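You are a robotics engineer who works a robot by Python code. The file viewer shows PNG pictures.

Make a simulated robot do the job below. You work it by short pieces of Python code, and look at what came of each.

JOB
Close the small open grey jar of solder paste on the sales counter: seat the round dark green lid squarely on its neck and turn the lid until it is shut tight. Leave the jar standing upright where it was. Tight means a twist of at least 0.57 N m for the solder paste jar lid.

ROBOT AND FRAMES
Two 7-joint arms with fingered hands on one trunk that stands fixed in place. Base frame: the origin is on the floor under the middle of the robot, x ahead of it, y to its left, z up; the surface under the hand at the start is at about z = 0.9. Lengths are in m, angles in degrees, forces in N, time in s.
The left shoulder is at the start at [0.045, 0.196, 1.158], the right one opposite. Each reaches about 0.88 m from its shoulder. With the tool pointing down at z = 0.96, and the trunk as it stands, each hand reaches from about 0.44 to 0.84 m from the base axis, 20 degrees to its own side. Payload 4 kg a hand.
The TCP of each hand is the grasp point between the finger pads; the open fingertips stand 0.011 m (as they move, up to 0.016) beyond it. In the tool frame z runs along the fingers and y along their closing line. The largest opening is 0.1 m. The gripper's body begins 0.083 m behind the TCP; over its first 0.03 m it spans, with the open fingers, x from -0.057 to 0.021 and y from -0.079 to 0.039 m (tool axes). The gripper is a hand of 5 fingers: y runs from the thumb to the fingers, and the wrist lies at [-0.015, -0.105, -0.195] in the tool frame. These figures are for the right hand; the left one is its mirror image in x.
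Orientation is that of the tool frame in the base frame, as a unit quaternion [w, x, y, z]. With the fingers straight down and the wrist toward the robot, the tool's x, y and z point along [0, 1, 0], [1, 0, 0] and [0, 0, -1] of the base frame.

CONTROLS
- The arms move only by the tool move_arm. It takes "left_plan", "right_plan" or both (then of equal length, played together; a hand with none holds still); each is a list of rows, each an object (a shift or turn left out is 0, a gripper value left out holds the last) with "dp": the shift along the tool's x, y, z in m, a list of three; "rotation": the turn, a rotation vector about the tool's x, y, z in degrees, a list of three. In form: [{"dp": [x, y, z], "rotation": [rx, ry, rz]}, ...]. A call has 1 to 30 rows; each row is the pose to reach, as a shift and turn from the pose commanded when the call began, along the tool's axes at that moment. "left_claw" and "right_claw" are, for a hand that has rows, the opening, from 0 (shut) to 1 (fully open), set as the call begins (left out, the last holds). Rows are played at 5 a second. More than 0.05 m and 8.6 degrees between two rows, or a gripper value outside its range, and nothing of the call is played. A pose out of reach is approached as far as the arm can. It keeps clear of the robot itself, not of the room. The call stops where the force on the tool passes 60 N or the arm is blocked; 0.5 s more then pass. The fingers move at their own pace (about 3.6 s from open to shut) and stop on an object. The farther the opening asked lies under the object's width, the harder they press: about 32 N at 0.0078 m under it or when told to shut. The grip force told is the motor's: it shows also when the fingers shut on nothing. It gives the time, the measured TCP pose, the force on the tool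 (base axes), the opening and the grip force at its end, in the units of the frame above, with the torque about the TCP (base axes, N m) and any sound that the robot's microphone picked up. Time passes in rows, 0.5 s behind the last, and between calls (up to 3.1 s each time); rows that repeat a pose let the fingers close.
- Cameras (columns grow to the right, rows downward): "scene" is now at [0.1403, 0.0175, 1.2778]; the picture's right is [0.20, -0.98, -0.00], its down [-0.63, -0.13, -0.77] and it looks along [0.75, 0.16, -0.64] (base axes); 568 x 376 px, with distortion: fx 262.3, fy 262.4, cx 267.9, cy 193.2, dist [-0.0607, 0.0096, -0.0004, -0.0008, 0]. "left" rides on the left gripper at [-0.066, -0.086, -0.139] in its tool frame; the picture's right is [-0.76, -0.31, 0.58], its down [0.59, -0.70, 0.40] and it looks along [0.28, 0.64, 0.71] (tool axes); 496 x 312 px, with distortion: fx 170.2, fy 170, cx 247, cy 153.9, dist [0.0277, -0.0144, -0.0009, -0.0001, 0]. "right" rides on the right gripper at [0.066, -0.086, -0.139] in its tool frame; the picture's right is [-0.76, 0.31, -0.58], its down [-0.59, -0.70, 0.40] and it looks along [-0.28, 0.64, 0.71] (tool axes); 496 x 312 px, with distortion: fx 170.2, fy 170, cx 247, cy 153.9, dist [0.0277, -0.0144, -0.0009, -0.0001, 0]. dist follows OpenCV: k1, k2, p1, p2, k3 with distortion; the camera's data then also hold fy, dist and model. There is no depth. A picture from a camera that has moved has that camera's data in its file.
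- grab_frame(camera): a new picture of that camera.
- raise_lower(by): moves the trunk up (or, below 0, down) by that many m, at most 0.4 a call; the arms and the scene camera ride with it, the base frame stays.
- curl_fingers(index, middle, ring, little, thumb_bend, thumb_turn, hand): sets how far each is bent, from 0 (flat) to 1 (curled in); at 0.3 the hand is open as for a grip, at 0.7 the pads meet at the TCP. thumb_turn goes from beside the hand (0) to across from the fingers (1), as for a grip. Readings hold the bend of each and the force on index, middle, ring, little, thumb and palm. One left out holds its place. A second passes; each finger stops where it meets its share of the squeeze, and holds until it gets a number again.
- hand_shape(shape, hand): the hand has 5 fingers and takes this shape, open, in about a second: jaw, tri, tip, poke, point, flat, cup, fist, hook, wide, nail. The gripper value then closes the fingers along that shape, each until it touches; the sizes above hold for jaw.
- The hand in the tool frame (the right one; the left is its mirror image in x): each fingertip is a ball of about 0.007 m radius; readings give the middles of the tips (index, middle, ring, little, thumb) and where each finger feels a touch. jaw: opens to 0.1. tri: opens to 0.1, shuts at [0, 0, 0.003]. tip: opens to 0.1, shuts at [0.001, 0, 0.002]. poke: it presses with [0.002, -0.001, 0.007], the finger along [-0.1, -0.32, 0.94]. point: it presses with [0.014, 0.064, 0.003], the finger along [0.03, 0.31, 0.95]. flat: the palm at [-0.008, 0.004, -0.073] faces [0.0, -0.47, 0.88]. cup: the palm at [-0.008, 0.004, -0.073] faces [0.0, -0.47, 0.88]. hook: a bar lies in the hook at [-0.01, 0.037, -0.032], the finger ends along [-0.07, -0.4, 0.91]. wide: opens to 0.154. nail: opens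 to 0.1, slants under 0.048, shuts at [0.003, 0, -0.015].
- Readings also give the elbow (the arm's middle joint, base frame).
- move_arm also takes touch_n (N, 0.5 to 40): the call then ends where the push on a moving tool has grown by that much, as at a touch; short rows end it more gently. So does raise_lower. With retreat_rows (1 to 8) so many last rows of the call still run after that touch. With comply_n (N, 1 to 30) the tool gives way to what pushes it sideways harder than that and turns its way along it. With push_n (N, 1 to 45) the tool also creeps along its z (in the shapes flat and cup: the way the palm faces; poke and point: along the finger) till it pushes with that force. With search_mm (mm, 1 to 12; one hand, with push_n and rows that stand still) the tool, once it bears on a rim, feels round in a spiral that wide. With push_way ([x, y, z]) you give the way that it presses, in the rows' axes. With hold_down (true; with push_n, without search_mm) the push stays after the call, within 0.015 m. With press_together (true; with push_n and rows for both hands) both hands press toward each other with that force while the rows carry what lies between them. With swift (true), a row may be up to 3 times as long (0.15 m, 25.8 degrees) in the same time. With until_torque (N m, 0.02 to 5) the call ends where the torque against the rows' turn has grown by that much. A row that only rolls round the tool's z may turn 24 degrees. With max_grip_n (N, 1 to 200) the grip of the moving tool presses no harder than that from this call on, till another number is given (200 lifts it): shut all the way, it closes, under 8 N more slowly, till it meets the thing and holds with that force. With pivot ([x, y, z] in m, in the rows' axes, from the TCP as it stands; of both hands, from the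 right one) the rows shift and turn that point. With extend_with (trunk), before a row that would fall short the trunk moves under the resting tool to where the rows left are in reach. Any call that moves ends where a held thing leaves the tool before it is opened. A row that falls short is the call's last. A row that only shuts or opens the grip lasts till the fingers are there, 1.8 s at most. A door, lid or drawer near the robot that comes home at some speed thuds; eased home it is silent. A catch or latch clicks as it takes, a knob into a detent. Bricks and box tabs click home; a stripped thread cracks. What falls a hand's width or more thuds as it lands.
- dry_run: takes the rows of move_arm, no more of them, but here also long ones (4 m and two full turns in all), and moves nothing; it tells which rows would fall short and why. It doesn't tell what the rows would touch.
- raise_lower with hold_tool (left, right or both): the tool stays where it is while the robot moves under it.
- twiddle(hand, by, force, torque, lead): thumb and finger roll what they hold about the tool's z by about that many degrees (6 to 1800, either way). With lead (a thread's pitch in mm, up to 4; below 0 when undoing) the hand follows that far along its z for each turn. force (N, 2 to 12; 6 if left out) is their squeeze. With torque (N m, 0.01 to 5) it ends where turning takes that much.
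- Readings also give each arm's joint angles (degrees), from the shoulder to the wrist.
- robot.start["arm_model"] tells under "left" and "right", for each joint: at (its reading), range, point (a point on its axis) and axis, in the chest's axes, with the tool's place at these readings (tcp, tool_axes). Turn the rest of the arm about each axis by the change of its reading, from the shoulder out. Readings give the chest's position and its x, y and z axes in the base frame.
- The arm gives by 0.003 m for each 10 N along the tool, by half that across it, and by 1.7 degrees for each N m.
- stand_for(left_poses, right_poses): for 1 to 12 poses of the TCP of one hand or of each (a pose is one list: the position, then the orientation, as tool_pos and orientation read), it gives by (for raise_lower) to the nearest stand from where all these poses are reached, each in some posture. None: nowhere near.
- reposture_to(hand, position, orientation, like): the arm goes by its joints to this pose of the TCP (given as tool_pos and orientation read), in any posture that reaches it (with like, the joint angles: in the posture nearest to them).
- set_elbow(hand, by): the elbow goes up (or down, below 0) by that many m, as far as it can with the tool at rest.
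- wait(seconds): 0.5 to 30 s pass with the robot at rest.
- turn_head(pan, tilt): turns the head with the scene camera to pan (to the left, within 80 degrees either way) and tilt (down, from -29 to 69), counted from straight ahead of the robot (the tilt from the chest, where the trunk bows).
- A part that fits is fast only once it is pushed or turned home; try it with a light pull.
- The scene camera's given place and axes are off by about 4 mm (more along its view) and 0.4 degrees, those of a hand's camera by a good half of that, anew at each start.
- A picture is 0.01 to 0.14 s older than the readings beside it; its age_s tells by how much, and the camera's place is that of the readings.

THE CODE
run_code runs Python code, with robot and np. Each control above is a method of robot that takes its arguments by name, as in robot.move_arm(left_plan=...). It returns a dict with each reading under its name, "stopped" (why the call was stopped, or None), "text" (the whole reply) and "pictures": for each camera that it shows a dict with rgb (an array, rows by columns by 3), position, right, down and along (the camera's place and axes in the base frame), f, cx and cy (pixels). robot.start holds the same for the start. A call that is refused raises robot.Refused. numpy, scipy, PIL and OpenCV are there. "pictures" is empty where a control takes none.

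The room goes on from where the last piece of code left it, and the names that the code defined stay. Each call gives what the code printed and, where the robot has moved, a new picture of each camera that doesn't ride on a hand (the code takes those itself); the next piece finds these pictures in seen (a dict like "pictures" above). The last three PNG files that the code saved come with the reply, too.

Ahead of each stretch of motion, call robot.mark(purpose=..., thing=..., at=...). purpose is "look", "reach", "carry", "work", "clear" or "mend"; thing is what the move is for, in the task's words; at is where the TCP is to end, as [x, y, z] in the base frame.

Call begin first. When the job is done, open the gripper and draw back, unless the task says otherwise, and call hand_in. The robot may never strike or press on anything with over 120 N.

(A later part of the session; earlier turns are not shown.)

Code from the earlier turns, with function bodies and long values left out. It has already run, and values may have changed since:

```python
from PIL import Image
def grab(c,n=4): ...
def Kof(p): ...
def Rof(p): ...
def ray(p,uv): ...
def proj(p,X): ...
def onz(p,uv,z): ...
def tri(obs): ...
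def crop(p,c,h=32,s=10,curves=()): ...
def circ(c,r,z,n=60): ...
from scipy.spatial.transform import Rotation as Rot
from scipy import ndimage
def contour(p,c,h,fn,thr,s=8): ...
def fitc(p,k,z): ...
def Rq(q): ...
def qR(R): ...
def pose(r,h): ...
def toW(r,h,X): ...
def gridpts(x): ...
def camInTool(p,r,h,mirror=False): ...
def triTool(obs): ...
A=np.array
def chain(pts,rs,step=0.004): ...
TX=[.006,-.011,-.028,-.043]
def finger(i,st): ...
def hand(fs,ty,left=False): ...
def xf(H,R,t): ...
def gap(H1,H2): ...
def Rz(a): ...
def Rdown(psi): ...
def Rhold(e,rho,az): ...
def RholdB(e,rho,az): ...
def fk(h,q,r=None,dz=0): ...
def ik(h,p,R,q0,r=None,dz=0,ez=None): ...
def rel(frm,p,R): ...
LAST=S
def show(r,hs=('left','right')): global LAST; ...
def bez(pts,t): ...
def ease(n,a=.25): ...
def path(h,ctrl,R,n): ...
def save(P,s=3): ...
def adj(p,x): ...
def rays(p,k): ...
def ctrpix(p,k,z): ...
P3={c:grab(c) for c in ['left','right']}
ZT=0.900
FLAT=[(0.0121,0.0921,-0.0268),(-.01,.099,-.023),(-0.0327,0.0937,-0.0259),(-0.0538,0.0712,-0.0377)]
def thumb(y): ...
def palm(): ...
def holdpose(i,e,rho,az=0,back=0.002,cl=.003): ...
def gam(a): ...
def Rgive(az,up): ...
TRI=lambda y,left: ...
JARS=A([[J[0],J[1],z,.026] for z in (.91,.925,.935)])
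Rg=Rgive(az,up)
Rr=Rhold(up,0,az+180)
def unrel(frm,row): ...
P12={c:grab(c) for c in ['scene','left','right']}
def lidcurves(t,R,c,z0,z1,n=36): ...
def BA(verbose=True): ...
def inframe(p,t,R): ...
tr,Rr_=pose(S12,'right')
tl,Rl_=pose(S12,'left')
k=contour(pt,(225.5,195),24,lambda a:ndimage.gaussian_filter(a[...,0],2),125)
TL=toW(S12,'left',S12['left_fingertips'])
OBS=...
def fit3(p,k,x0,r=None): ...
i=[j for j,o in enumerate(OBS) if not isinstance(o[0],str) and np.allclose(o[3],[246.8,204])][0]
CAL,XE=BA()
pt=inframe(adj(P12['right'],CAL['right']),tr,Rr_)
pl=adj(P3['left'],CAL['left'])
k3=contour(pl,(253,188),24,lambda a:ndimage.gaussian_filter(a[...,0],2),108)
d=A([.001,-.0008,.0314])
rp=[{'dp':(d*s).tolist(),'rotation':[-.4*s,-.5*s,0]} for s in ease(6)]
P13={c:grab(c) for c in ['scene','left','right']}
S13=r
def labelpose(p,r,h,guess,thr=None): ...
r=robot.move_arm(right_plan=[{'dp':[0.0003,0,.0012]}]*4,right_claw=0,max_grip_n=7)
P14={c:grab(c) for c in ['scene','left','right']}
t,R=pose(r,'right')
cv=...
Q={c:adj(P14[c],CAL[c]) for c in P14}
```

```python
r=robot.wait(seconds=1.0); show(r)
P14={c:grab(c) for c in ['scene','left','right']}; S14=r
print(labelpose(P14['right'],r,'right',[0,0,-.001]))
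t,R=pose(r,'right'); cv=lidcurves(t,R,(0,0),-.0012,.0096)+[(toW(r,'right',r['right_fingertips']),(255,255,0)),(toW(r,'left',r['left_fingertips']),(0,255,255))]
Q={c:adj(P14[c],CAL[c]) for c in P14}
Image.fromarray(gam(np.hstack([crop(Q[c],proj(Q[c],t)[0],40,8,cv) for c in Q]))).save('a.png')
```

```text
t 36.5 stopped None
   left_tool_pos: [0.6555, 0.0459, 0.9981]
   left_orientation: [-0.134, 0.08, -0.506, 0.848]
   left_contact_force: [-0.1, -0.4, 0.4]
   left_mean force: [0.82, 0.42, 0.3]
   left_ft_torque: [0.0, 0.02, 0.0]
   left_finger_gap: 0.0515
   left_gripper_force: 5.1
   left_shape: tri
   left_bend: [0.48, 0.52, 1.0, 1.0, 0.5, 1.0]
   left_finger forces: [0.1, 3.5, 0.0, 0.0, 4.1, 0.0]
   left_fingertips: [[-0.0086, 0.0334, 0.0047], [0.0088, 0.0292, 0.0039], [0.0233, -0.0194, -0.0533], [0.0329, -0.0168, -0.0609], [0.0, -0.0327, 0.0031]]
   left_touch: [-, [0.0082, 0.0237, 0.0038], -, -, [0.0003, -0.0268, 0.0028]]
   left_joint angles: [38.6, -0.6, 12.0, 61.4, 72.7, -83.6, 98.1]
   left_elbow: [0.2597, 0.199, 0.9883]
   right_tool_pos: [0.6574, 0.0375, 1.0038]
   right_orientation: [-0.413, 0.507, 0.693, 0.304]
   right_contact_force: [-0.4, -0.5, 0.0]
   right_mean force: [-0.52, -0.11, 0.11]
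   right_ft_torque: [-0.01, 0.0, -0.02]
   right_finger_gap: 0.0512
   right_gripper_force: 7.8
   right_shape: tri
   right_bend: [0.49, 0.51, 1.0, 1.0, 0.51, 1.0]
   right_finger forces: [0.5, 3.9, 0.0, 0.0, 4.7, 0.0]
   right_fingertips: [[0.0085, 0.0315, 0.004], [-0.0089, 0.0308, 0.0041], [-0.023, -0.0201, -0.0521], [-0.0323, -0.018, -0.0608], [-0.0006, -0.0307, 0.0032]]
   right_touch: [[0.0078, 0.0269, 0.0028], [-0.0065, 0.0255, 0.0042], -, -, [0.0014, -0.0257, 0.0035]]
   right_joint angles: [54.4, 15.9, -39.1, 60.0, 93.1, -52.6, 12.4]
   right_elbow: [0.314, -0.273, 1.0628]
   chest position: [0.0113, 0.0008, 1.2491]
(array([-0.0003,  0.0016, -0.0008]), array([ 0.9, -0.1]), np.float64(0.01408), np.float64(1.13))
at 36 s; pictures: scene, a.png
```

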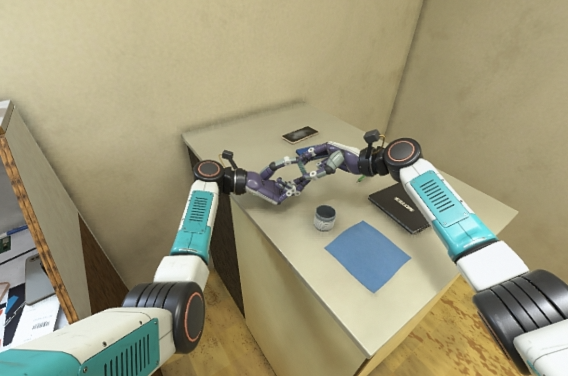

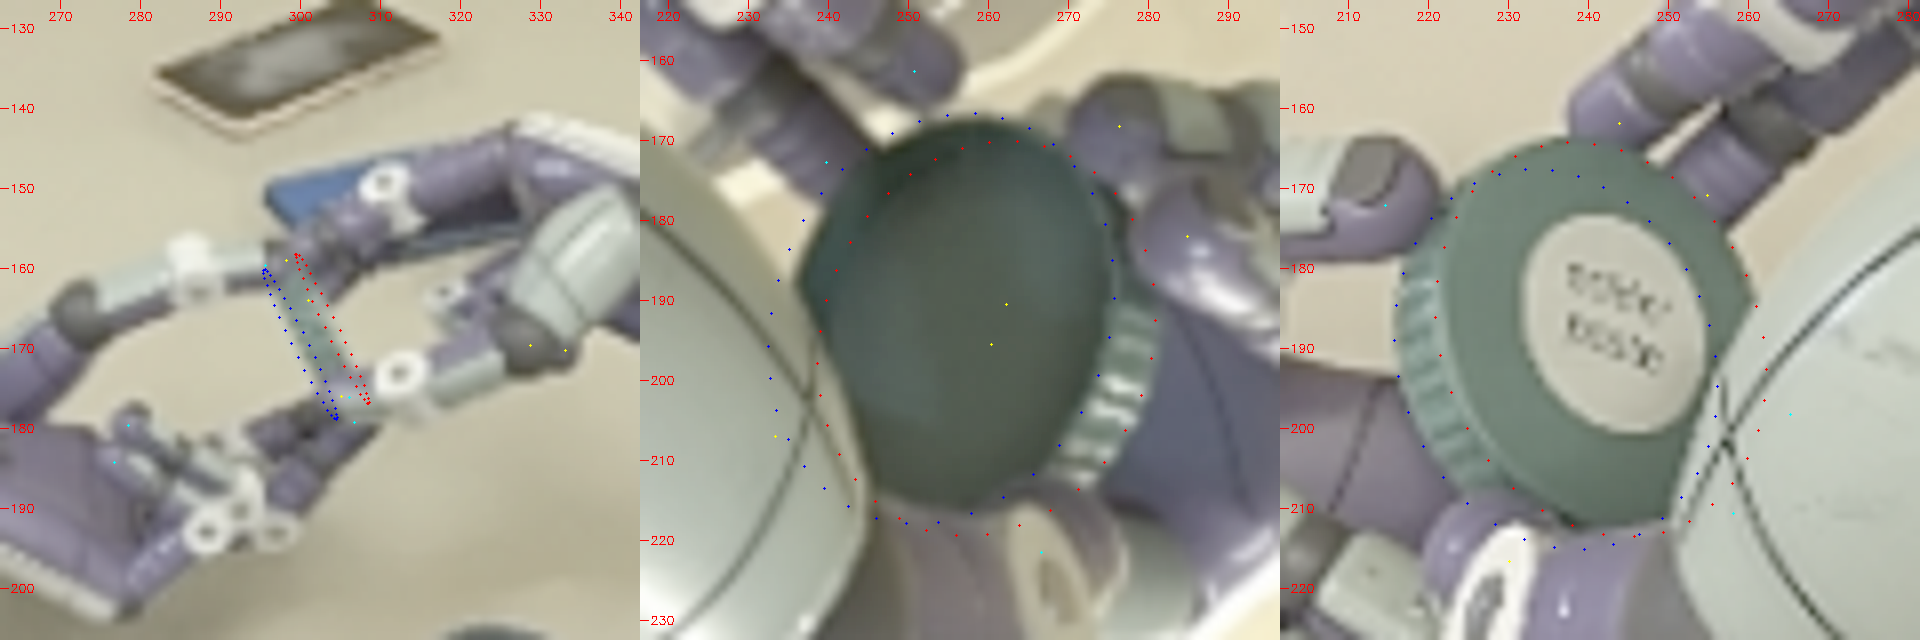

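```python
t,R=pose(LAST,'left')
robot.mark(purpose='mend',thing='dark green lid',at=(t-R[:,2]*.03).tolist())
r=robot.move_arm(left_plan=[{'dp':[0,0,-z]} for z in (0,0,0,.002,.008,.018,.027,.03)],left_claw=.72); show(r)
P15={c:grab(c) for c in ['right']}; S15=r
print(labelpose(P15['right'],r,'right',[0,0,-.001]))
Image.fromarray(gam(crop(P15['right'],(242,188),40,8))).save('a.png')
J=XE['jar'].copy()
M=np.diag([1,-1,1.]);Mx=np.diag([-1,1,1.])
FLAT[1]=(-0.0097,0.1017,-0.0225)
def holdL(e,rho,azr,back=.004,cl=.0025,i=2):
    R=Rhold(e,rho,azr); tz=.0015
    for y in np.arange(.036,.01,-.0005):
        a=R@A([TX[i],y,tz]);b=R@A([0,-y,.0035])
        if np.linalg.norm((a-b)[:2])<.0625:break
    fs=list(FLAT);fs[i]=(TX[i],y,tz)
    Rl=M@R@Mx; t=M@(-(a+b)/2-back*Rz(azr)[:,0]); t[2]=0
    H=xf(hand(fs,-y,True),Rl,t+[J[0],J[1],0])
    on=((H[:,0]-.30)-(H[:,1]+.115))*.707>-H[:,3]*.8
    low=np.where(on,H[:,2]-H[:,3],1);k=low.argmin()
    t[2]=max(cl-low[k],.0075+cl-(R@A([0,-.040,.0035]))[2])
    p=t+[J[0],J[1],ZT]
    return xf(hand(fs,-y,True),Rl,p),Rl,p,(a+t)[2],(b+t)[2],y,H[k]
ps2=np.arange(-40,131,10)
RW=[np.vstack([xf(TRI(y,False),Rdown(s),[J[0],J[1],.945]) for y in (.030,.036)]) for s in ps2]
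print(ps2)
for e in (17,19,21,23):
    for rho in (14,16,18,20):
        H,Rl,p,ha,hb,y,lo=holdL(e,rho,90); print(e,rho,p.round(4),round(ha,3),round(hb,3),lo.round(2),(A([gap(H,W) for W in RW])*1000).round().astype(int).tolist())
```

```text
t 39.5 stopped None
   left_tool_pos: [0.6472, 0.0689, 0.9844]
   left_orientation: [-0.134, 0.08, -0.506, 0.848]
   left_contact_force: [0.3, 0.0, -0.4]
   left_ft_torque: [0.01, 0.01, -0.02]
   left_finger_gap: 0.0727
   left_gripper_force: 0.1
   left_shape: tri
   left_bend: [0.41, 0.41, 0.93, 0.96, 0.41, 0.99]
   left_finger forces: [0.1, 0.0, 0.0, 0.0, 0.0, 0.0]
   left_fingertips: [[-0.0092, 0.0426, 0.0033], [0.0092, 0.0431, 0.0039], [0.0238, -0.0161, -0.0411], [0.0327, -0.0153, -0.0496], [0.0008, -0.0445, 0.003]]
   left_joint angles: [36.5, 6.4, 4.2, 60.8, 83.1, -80.0, 97.1]
   left_elbow: [0.249, 0.2344, 0.9832]
   right_tool_pos: [0.6574, 0.0376, 1.0038]
   right_orientation: [-0.413, 0.507, 0.693, 0.304]
   right_contact_force: [0.9, -0.1, -0.2]
   right_ft_torque: [0.01, 0.04, 0.01]
   right_finger_gap: 0.0511
   right_gripper_force: 7.0
   right_shape: tri
   right_bend: [0.49, 0.51, 1.0, 1.0, 0.51, 1.0]
   right_finger forces: [0.5, 4.8, 0.0, 0.0, 5.2, 0.0]
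   right_fingertips: [[0.0083, 0.0316, 0.0042], [-0.0089, 0.0308, 0.0041], [-0.0231, -0.0203, -0.0549], [-0.0324, -0.0173, -0.0631], [-0.0006, -0.0307, 0.0032]]
   right_touch: [[0.0077, 0.0258, 0.0027], [-0.0076, 0.026, 0.0039], -, -, [0.0003, -0.0255, 0.0026]]
   right_joint angles: [54.4, 15.8, -39.1, 60.0, 93.1, -52.6, 12.4]
   right_elbow: [0.3084, -0.2734, 1.061]
   left joints allow a turn about the tool's z of: [130.0, -30.0]
   chest position: [0.0114, 0.0008, 1.2491]
(array([-0.0001,  0.0015, -0.0007]), array([ 0.6, -0.1]), np.float64(0.01408), np.float64(1.24))
[-40 -30 -20 -10   0  10  20  30  40  50  60  70  80  90 100 110 120 130]
17 14 [ 0.5755 -0.0241  0.9319] 0.012 0.024 [ 0.66  0.02 -0.02  0.01] [0, -2, -2, -1, 2, 3, 6, 7, 8, 8, 7, 8, 11, 14, 11, 6, 2, 0]
17 16 [ 0.575  -0.0241  0.9328] 0.014 0.024 [ 0.55  0.09 -0.01  0.02] [0, -2, -2, 0, 2, 3, 6, 5, 6, 6, 5, 6, 9, 13, 9, 6, 2, 0]
17 18 [ 0.5746 -0.0241  0.9337] 0.016 0.024 [ 0.55  0.1  -0.01  0.02] [1, -1, -2, 0, 2, 3, 4, 3, 4, 4, 3, 5, 8, 11, 7, 4, 2, 0]
17 20 [ 0.5741 -0.024   0.9346] 0.018 0.024 [ 0.55  0.1  -0.02  0.02] [1, -1, -1, 0, 2, 4, 2, 1, 2, 2, 2, 3, 7, 8, 4, 2, 0, -1]
19 14 [ 0.5755 -0.0246  0.9303] 0.011 0.023 [ 0.66  0.02 -0.02  0.01] [0, -1, -1, 0, 3, 5, 7, 8, 8, 8, 7, 8, 11, 12, 11, 6, 3, 0]
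19 16 [ 0.575  -0.0246  0.9287] 0.01 0.02 [ 0.55  0.09 -0.01  0.02] [2, 1, 1, 3, 6, 7, 9, 8, 8, 9, 8, 9, 10, 11, 10, 7, 4, 2]
19 18 [ 0.5746 -0.0245  0.9295] 0.012 0.02 [ 0.55  0.1  -0.01  0.02] [3, 2, 2, 3, 6, 7, 7, 6, 6, 7, 6, 7, 9, 10, 7, 4, 3, 2]
19 20 [ 0.5741 -0.0245  0.9304] 0.014 0.02 [ 0.55  0.1  -0.01  0.02] [3, 2, 2, 4, 6, 8, 5, 4, 5, 5, 4, 5, 8, 8, 4, 2, 0, 0]
21 14 [ 0.5755 -0.0251  0.929 ] 0.009 0.021 [ 0.61 -0.02 -0.02  0.01] [1, 0, 0, 1, 4, 6, 8, 8, 8, 9, 8, 8, 9, 10, 10, 6, 2, 0]
21 16 [ 0.575 -0.025  0.928] 0.009 0.02 [ 0.61 -0.02 -0.02  0.01] [2, 1, 2, 3, 6, 8, 9, 7, 8, 8, 7, 7, 8, 10, 8, 5, 3, 2]
21 18 [ 0.5746 -0.025   0.9268] 0.009 0.017 [ 0.61 -0.02 -0.02  0.01] [4, 4, 4, 6, 8, 10, 9, 7, 7, 7, 7, 6, 7, 9, 6, 4, 2, 2]
21 20 [ 0.5741 -0.0249  0.9262] 0.01 0.016 [ 0.55  0.1  -0.01  0.02] [5, 5, 6, 7, 10, 10, 7, 6, 5, 6, 6, 5, 6, 8, 4, 2, 1, 0]
23 14 [ 0.5755 -0.0256  0.9287] 0.009 0.021 [ 0.61 -0.02 -0.02  0.01] [0, -1, -1, 1, 4, 6, 8, 7, 7, 7, 7, 7, 7, 9, 8, 4, 2, 0]
23 16 [ 0.575  -0.0255  0.9278] 0.009 0.019 [ 0.61 -0.02 -0.02  0.01] [1, 1, 1, 3, 6, 8, 8, 7, 6, 6, 6, 6, 6, 8, 6, 3, 1, 0]
23 18 [ 0.5746 -0.0255  0.9266] 0.009 0.017 [ 0.61 -0.02 -0.02  0.01] [3, 3, 3, 5, 8, 10, 7, 5, 5, 5, 5, 5, 5, 7, 5, 2, 0, -1]
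23 20 [ 0.5741 -0.0254  0.9255] 0.009 0.015 [ 0.61 -0.02 -0.02  0.01] [5, 5, 6, 8, 10, 8, 6, 4, 4, 4, 4, 3, 4, 6, 3, 0, -1, -2]
at 40 s; pictures: scene, a.png
```

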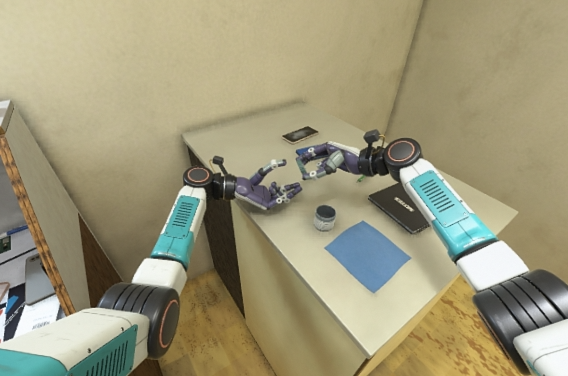

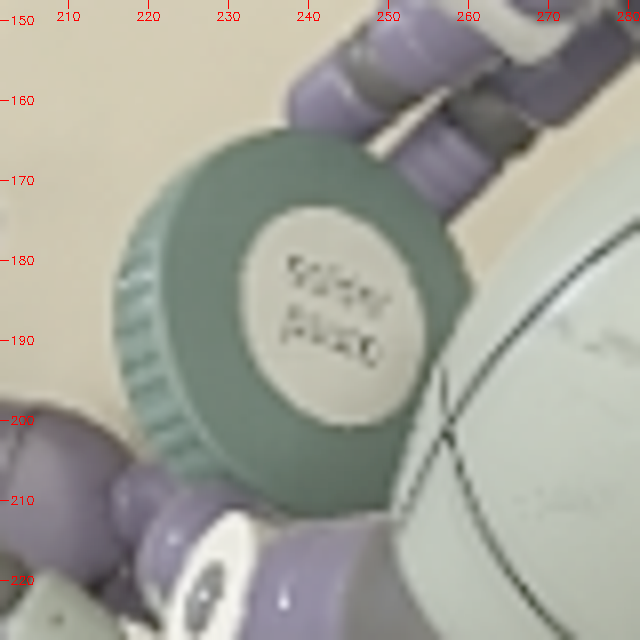

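```python
H,RhL,phL,ha,hb,yh,lo=holdL(21,18,90)
CR=A([0,.0012,0]); Rr=Rdown(105); pr_=A([J[0],J[1],.972])-Rr@CR
tl,Rl0=pose(LAST,'left'); tr,Rr0=pose(LAST,'right')
n=18
lp=path('left',[[.61,.085,.99],phL+[0,.07,.035]],RhL,n); rp=path('right',[[.60,-.015,1.01],pr_],Rr,n)
for a,b in list(zip(lp,rp))[2::3]:
    p1,R1=unrel((tl,Rl0),a);p2,R2=unrel((tr,Rr0),b); H1=xf(TRI(.044,True),R1,p1);H2=xf(TRI(.03,False),R2,p2)
    print((H1[:,2]-H1[:,3]).min().round(3),(H2[:,2]-H2[:,3]).min().round(3),gap(H1,H2).round(3),gap(H1,JARS).round(3),gap(H2,JARS).round(3))
d=robot.dry_run(left_plan=lp,right_plan=rp); print(d['text'])
```

```text
left max step 0.008 8.5
right max step 0.01 7.6
0.916 0.976 0.037 0.07 0.055
0.911 0.988 0.04 0.076 0.036
0.913 0.982 0.044 0.078 0.023
0.922 0.974 0.042 0.072 0.018
0.924 0.965 0.035 0.059 0.014
0.923 0.961 0.029 0.052 0.012
every row is in reach
left fingertips at the last pose, as now bent (base frame): [[0.613, 0.036, 0.98], [0.618, 0.041, 0.964], [0.567, 0.095, 0.95], [0.57, 0.105, 0.945], [0.533, 0.048, 0.947]]
right fingertips at the last pose, as now bent (base frame): [[0.562, 0.001, 0.97], [0.579, 0.003, 0.97], [0.606, -0.041, 1.029], [0.614, -0.036, 1.037], [0.587, -0.058, 0.971]]
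at 40 s; pictures: scene
```

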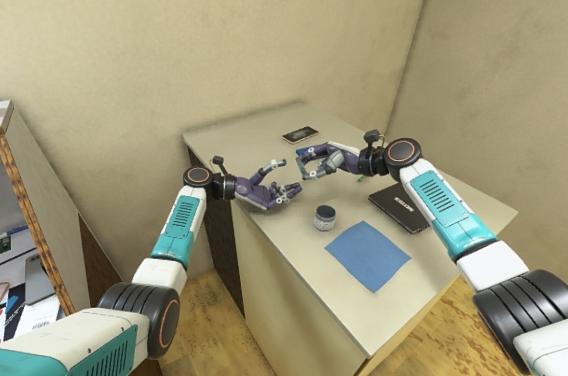

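```python
lp=path('left',[[.605,.085,1.015],phL+[0,.07,.035]],RhL,n)
robot.mark(purpose='carry',thing='dark green lid',at=pr_.tolist())
r=robot.move_arm(left_plan=lp,right_plan=rp); show(r,['right'])
if r['stopped'] is None:
    robot.mark(purpose='reach',thing='grey jar of solder paste',at=phL.tolist())
    r=robot.curl_fingers(index=0,middle=0,ring=0.43,little=0,hand='left'); show(r,['left'])
P16={c:grab(c) for c in ['scene','left','right']}; S16=r; save(P16)
print(labelpose(P16['right'],r,'right',[0,0,-.001]))
```

```text
left max step 0.009 8.5
t 43.4 stopped None
   right_tool_pos: [0.5796, -0.0269, 0.9738]
   right_orientation: [0.001, -0.129, 0.992, 0.0]
   right_contact_force: [-0.4, -0.7, -0.4]
   right_ft_torque: [0.02, -0.02, 0.03]
   right_finger_gap: 0.0511
   right_gripper_force: 6.6
   right_shape: tri
   right_bend: [0.49, 0.51, 1.0, 1.0, 0.51, 1.0]
   right_finger forces: [0.6, 4.8, 0.0, 0.1, 5.1, 0.1]
   right_fingertips: [[0.0083, 0.0316, 0.0042], [-0.0089, 0.0308, 0.0041], [-0.0231, -0.0203, -0.0549], [-0.0324, -0.0173, -0.0631], [-0.0006, -0.0307, 0.0032]]
   right_touch: [[0.0084, 0.0261, 0.0034], [-0.007, 0.0257, 0.0044], -, -, [0.0012, -0.0255, 0.0032]]
   right_joint angles: [67.0, 17.1, -52.7, 61.6, 89.1, -88.9, -68.9]
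   right_elbow: [0.3447, -0.2755, 1.1212]
   left joints allow a turn about the tool's z of: [80.0, -180.0]
   right joints allow a turn about the tool's z of: [230.0, -40.0]
   chest position: [0.0112, 0.0008, 1.2494]
t 44.6 stopped None
   left_tool_pos: [0.576, 0.0461, 0.9612]
   left_orientation: [0.455, 0.666, 0.488, -0.333]
   left_contact_force: [0.0, -0.1, -0.4]
   left_mean force: [-0.18, -0.18, 0.25]
   left_ft_torque: [0.02, -0.03, 0.02]
   left_finger_gap: 0.0783
   left_gripper_force: 0.0
   left_shape: fingers
   left_bend: [0.36, 0.31, 0.88, 0.92, 0.39, 0.99]
   left_finger forces: [0.1, 0.0, 0.1, 0.0, 0.1, 0.1]
   left_fingertips: [[-0.0078, 0.049, 0.0019], [0.0105, 0.0562, 0.0042], [0.0263, -0.0134, -0.0306], [0.0354, -0.0139, -0.0426], [0.0008, -0.0445, 0.003]]
   left_joint angles: [20.5, 12.7, -6.3, 87.3, 84.1, -53.0, -2.8]
   left_elbow: [0.1653, 0.2666, 0.9414]
   chest position: [0.0113, 0.0009, 1.2494]
(array([0.0007, 0.0014, 0.001 ]), array([1.5, 1.9]), np.float64(0.01408), np.float64(1.29))
at 45 s; pictures: scene, scene.png, left.png, right.png
```

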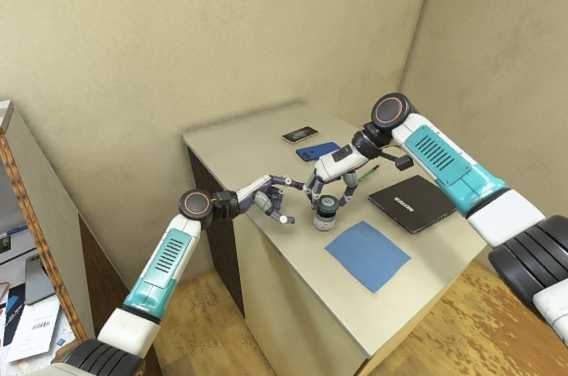

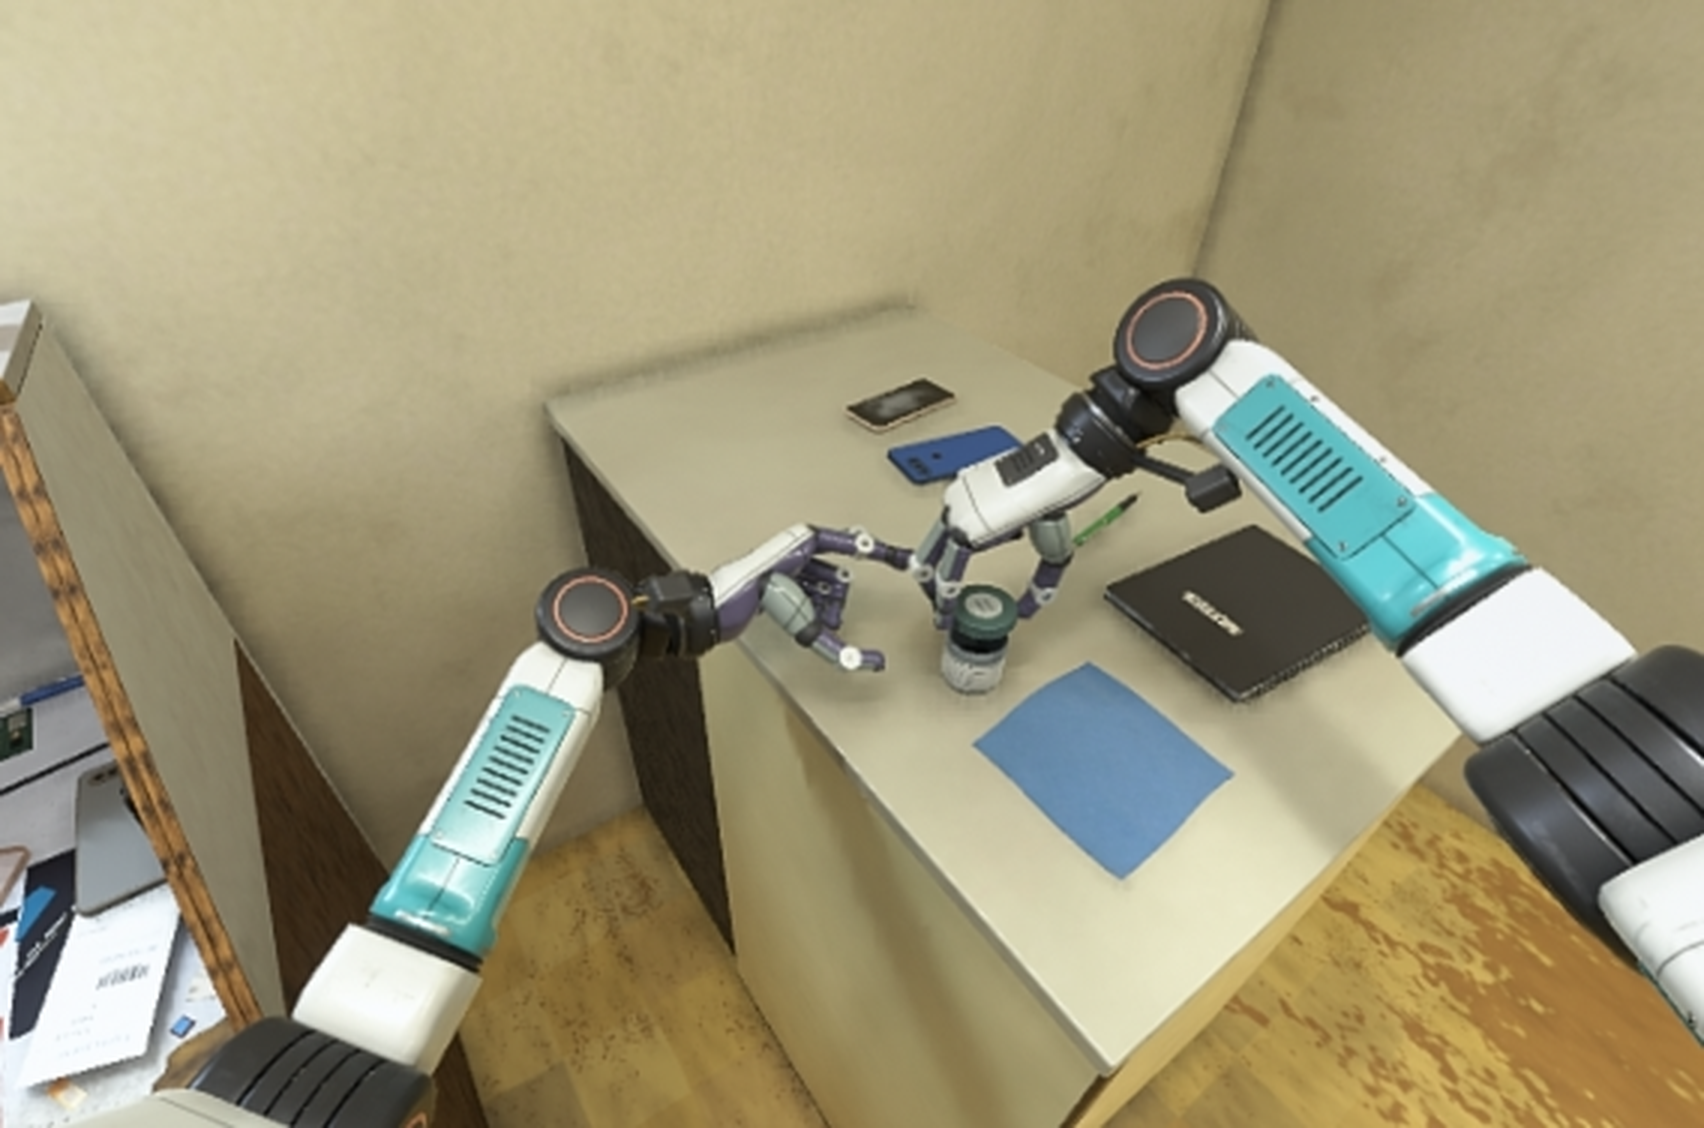

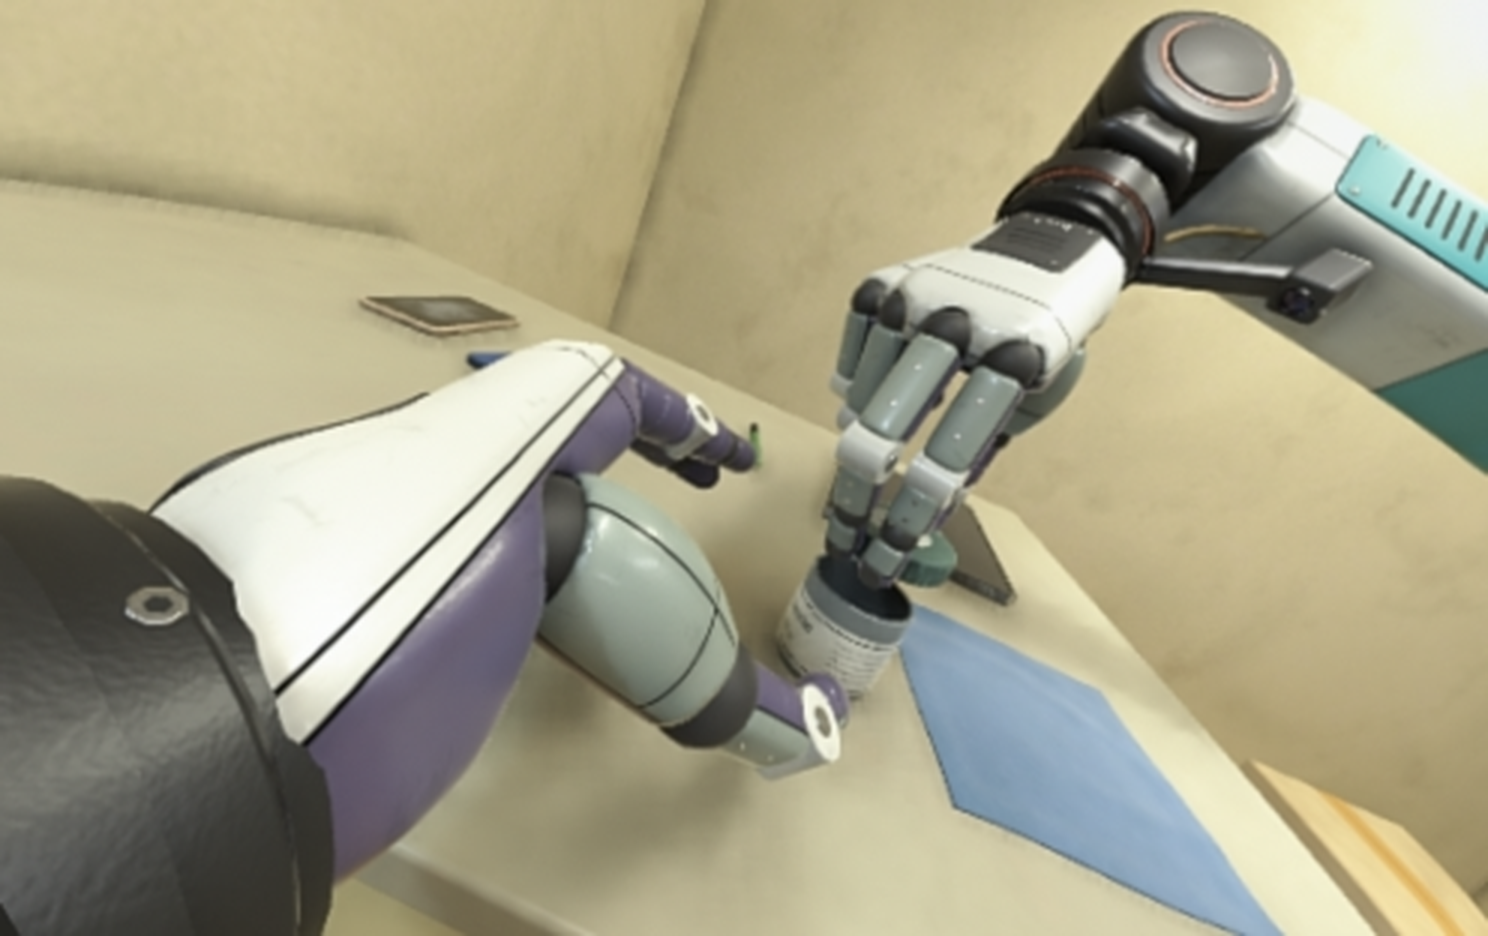

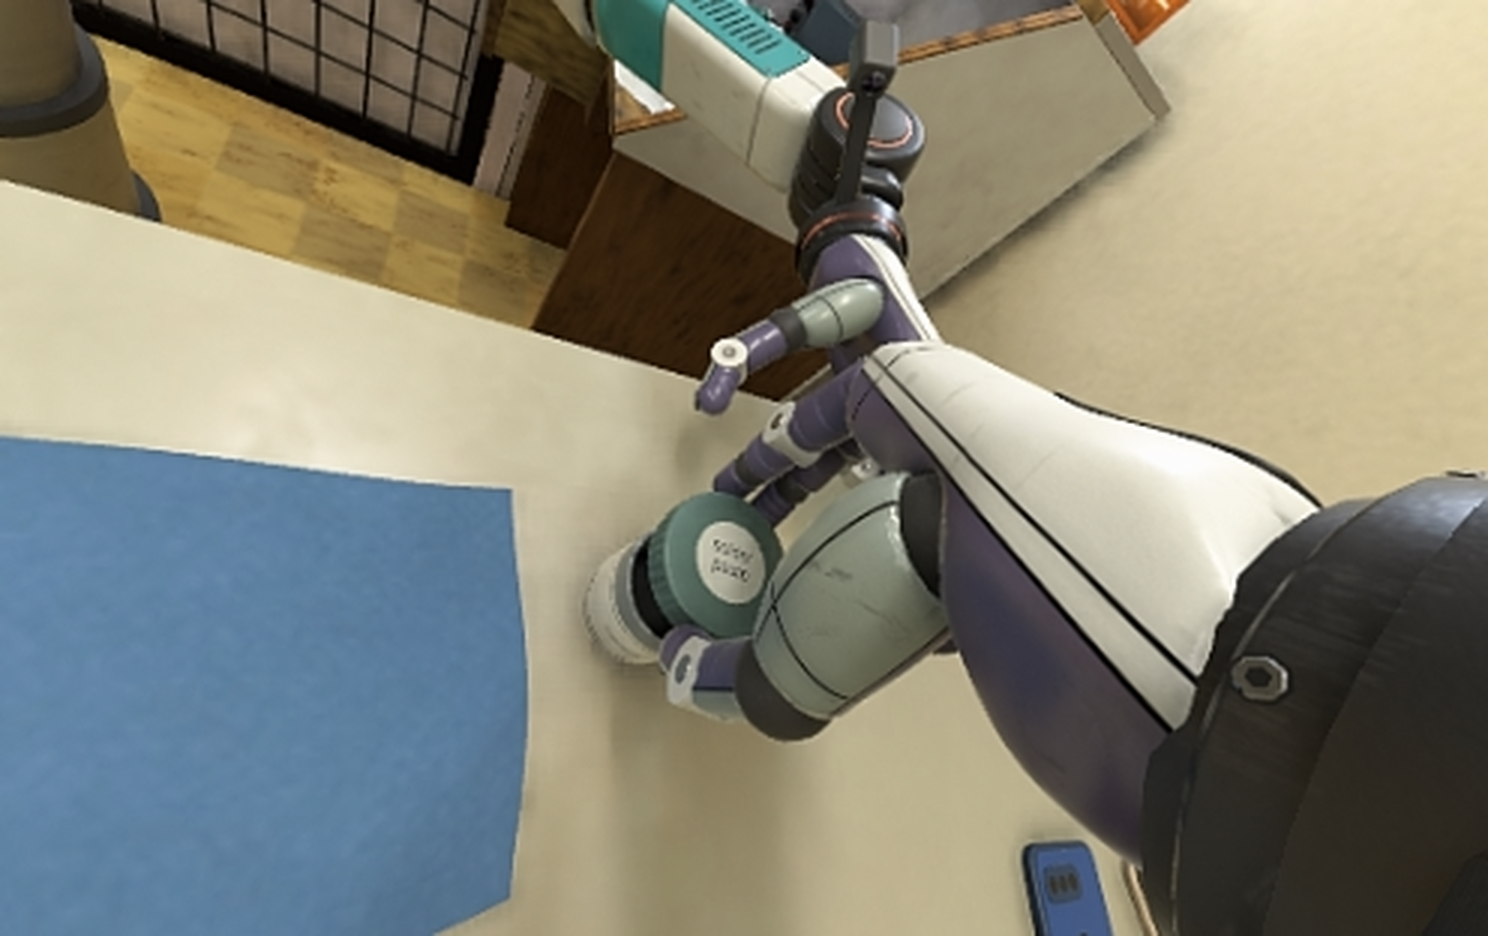

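```python
lp=path('left',[phL+[0,.05,.026]],RhL,6)
r=robot.move_arm(left_plan=lp,max_grip_n=200); show(r,['left'])
P17={c:grab(c) for c in ['scene','left','right']}; S17=r
Image.fromarray(gam(np.hstack([crop(P15['right'],(232,192),42,10),crop(P17['right'],(232,192),42,10)]))).save('a.png')
Image.fromarray(crop(P17['scene'],(300,200),50,9)).save('b.png')
```

```text
left max step 0.005 0.1
t 46.3 stopped None
   left_tool_pos: [0.5721, 0.0274, 0.9533]
   left_orientation: [0.458, 0.669, 0.481, -0.333]
   left_contact_force: [-0.7, 1.1, -0.2]
   left_ft_torque: [0.01, 0.0, -0.03]
   left_finger_gap: 0.1241
   left_gripper_force: 0.0
   left_shape: fingers
   left_bend: [0.0, 0.0, 0.46, 0.38, 0.35, 1.0]
   left_finger forces: [0.0, 0.0, 0.0, 0.0, 0.0, 0.2]
   left_fingertips: [[-0.0105, 0.0906, -0.0258], [0.011, 0.1022, -0.0222], [0.0271, 0.0376, 0.0], [0.0466, 0.0483, -0.0228], [0.0008, -0.0445, 0.003]]
   left_joint angles: [20.6, 13.4, -10.7, 86.7, 86.3, -48.8, -4.2]
   left_elbow: [0.1652, 0.2681, 0.9387]
   left joints allow a turn about the tool's z of: [80.0, -180.0]
   chest position: [0.0112, 0.0009, 1.2491]
at 46 s; pictures: scene, a.png, b.png
```

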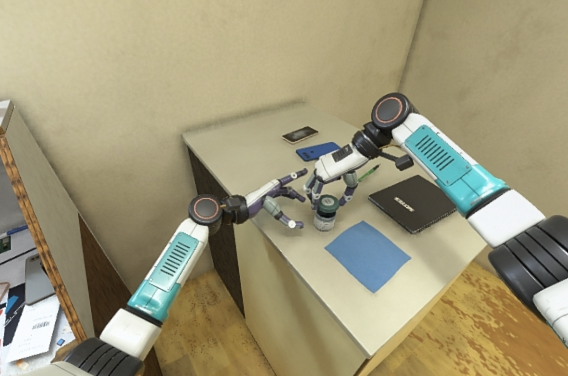

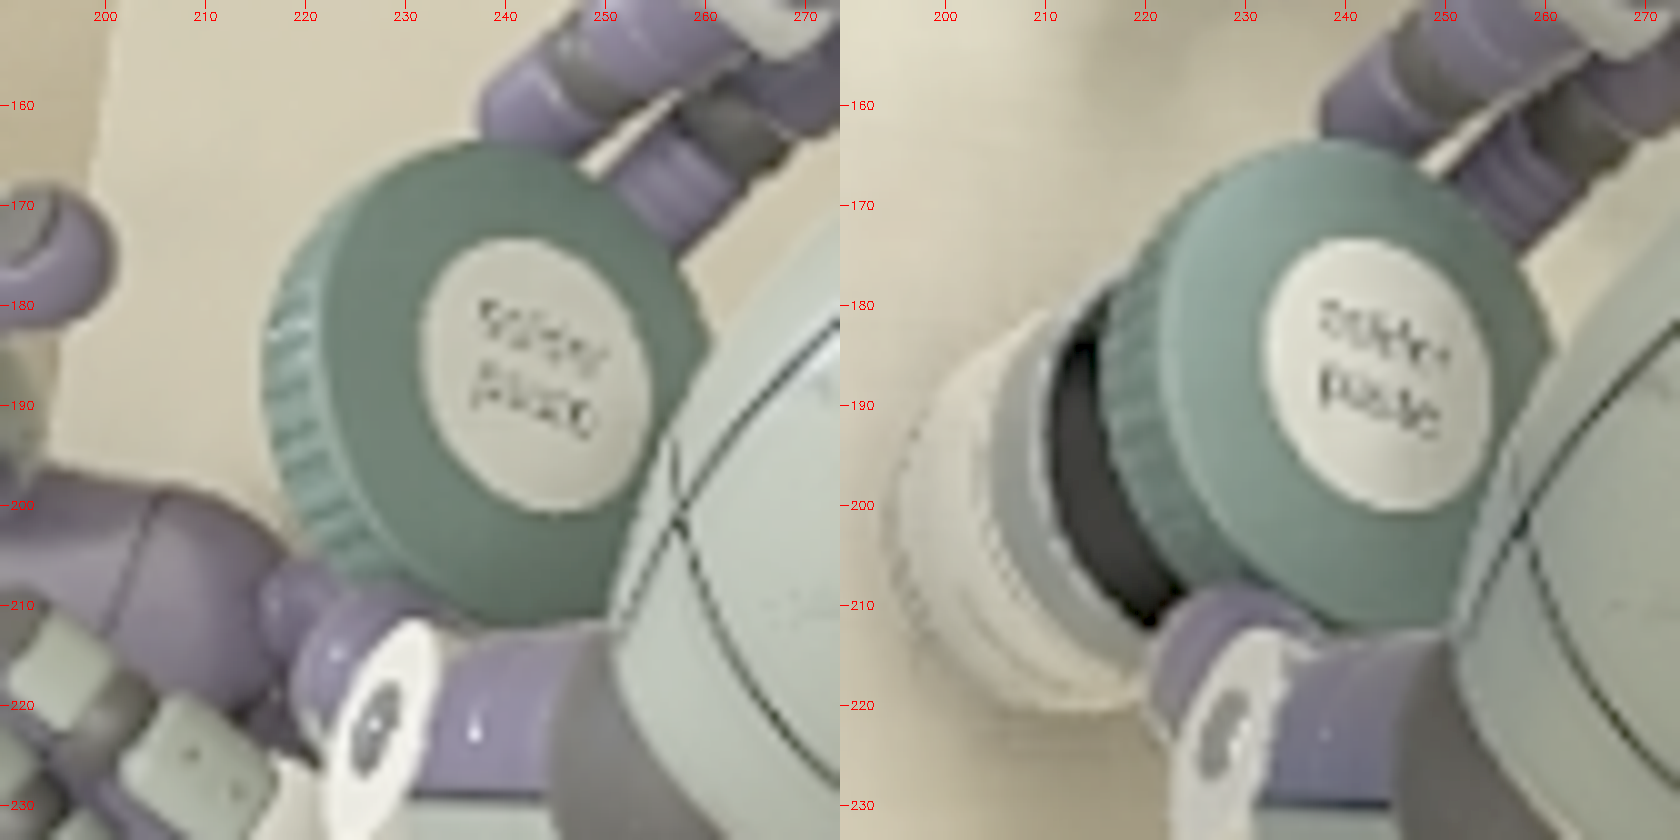

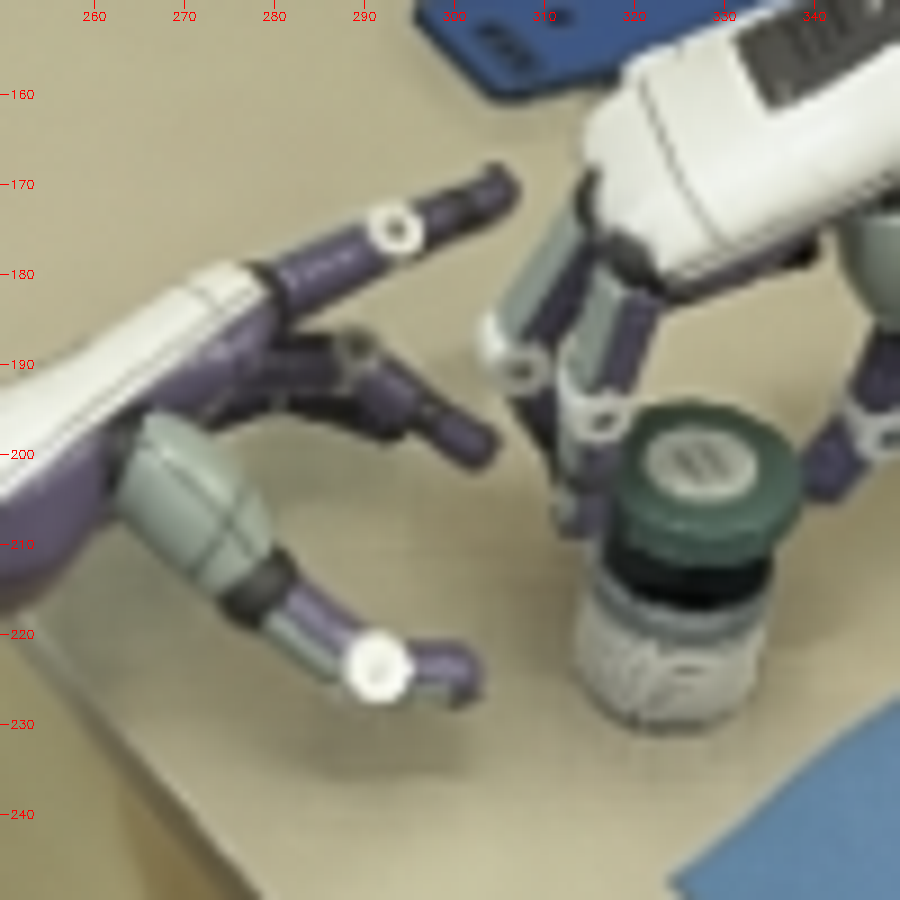

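```python
robot.mark(purpose='reach',thing='grey jar of solder paste',at=phL.tolist())
lp=path('left',[phL+[0,.022,.008],phL+[0,0,.0005]],RhL,16)
print(robot.dry_run(left_plan=lp)['text'])
r=robot.move_arm(left_plan=lp,touch_n=3); show(r,['left'])
P18={c:grab(c) for c in ['scene','left','right']}; S18=r
print(toW(r,'left',r['left_fingertips']).round(4))
def views(PP,r,cv=(),name='a.png'):
    Q={c:adj(PP[c],CAL[c]) for c in PP}
    Image.fromarray(gam(np.hstack([crop(Q[c],proj(Q[c],[J[0],J[1],.94])[0],*{'scene':(32,10),'left':(64,5),'right':(53,6)}[c],cv)[:636] for c in Q]))).save(name)
views(P18,r,[(circ(J,.0235,J[2],30),(255,0,0))])
```

```text
left max step 0.005 0.0
every row is in reach
left fingertips at the last pose, as now bent (base frame): [[0.659, -0.016, 0.972], [0.676, -0.014, 0.955], [0.62, -0.022, 0.914], [0.636, 0.005, 0.908], [0.534, -0.025, 0.913]]
t 49.6 stopped None
   left_tool_pos: [0.576, -0.0276, 0.9269]
   left_orientation: [0.46, 0.666, 0.484, -0.333]
   left_contact_force: [0.8, 0.4, 0.6]
   left_ft_torque: [0.0, 0.01, 0.01]
   left_finger_gap: 0.1243
   left_gripper_force: 0.1
   left_shape: fingers
   left_bend: [0.0, 0.0, 0.44, 0.0, 0.0, 1.0]
   left_finger forces: [0.0, 0.1, 0.0, 0.0, 0.0, 0.0]
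   left_fingertips: [[-0.0109, 0.092, -0.0255], [0.011, 0.1022, -0.0222], [0.0262, 0.0406, 0.0001], [0.0524, 0.0735, -0.0379], [0.0008, -0.0445, 0.003]]
   left_joint angles: [22.4, 12.7, -20.4, 82.3, 88.9, -39.0, -6.9]
   left_elbow: [0.1722, 0.2602, 0.9408]
   left joints allow a turn about the tool's z of: [70.0, -170.0]
   chest position: [0.0114, 0.0008, 1.249]
[[ 0.66   -0.0174  0.9723]
 [ 0.6765 -0.0142  0.9547]
 [ 0.6227 -0.0232  0.9154]
 [ 0.6621  0.0176  0.9151]
 [ 0.5339 -0.0253  0.9122]]
at 50 s; pictures: scene, a.png
```

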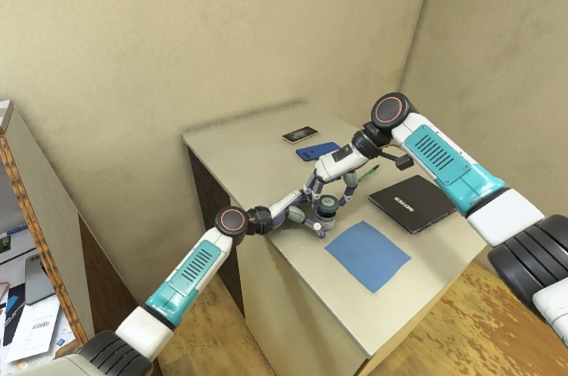

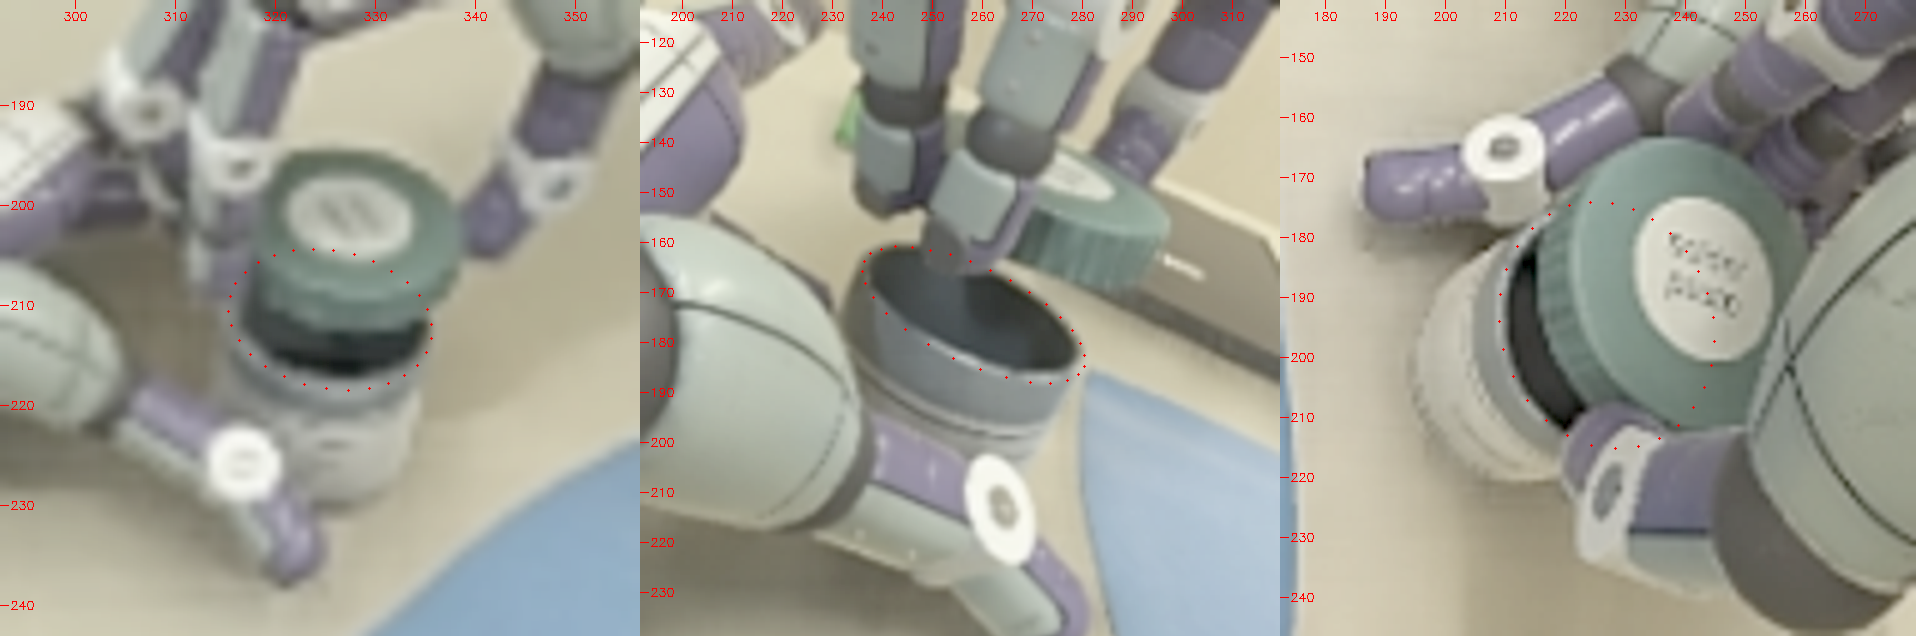

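```python
Q={c:adj(P18[c],CAL[c]) for c in P18}; t,R=pose(S18,'left')
for n,us in dict(IPside=[(316.7,225.7),(263.5,213),(209.8,165)],tip=[(322,234),(275,238),(191,171)],MCP=[(303,219),(225,203),(231,156)]).items():
    X,e=tri(list(zip([Q['scene'],Q['left'],Q['right']],us))); print(n,X.round(4),(R.T@(X-t)).round(4),e)
print('jar in tool',R.T@(A([J[0],J[1],.914])-t))
PP={c:grab(c) for c in ['scene','left','right']}
Image.fromarray(gam(np.hstack([crop(adj(P17['left'],CAL['left']),(240,200),70,6,[(toW(S17,'left',S17['left_fingertips']),(255,255,0))]),crop(adj(PP['left'],CAL['left']),(240,200),70,6,[(toW(S18,'left',S18['left_fingertips']),(255,255,0))])]))).save('a.png')
Image.fromarray(gam(np.hstack([crop(P17['right'],(225,150),60,7),crop(PP['right'],(225,150),60,7)]))).save('b.png')
```

```text
IPside [ 0.5413 -0.0103  0.9303] [-0.008  -0.0339 -0.0175] [array([0.03, 0.1 ]), array([0.58, 0.53]), array([0.64, 0.17])]
tip [ 0.5316 -0.0249  0.9131] [-0.0006 -0.0465  0.0023] [array([0.02, 1.04]), array([-0.05, -2.39]), array([ 0.79, -0.17])]
MCP [0.5513 0.0221 0.9349] [ 0.002  -0.0265 -0.0493] [array([0.11, 0.22]), array([0.81, 1.05]), array([1.07, 0.11])]
jar in tool [ 0.01270619 -0.00112202  0.0036146 ]
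at 50 s; pictures: a.png, b.png
```

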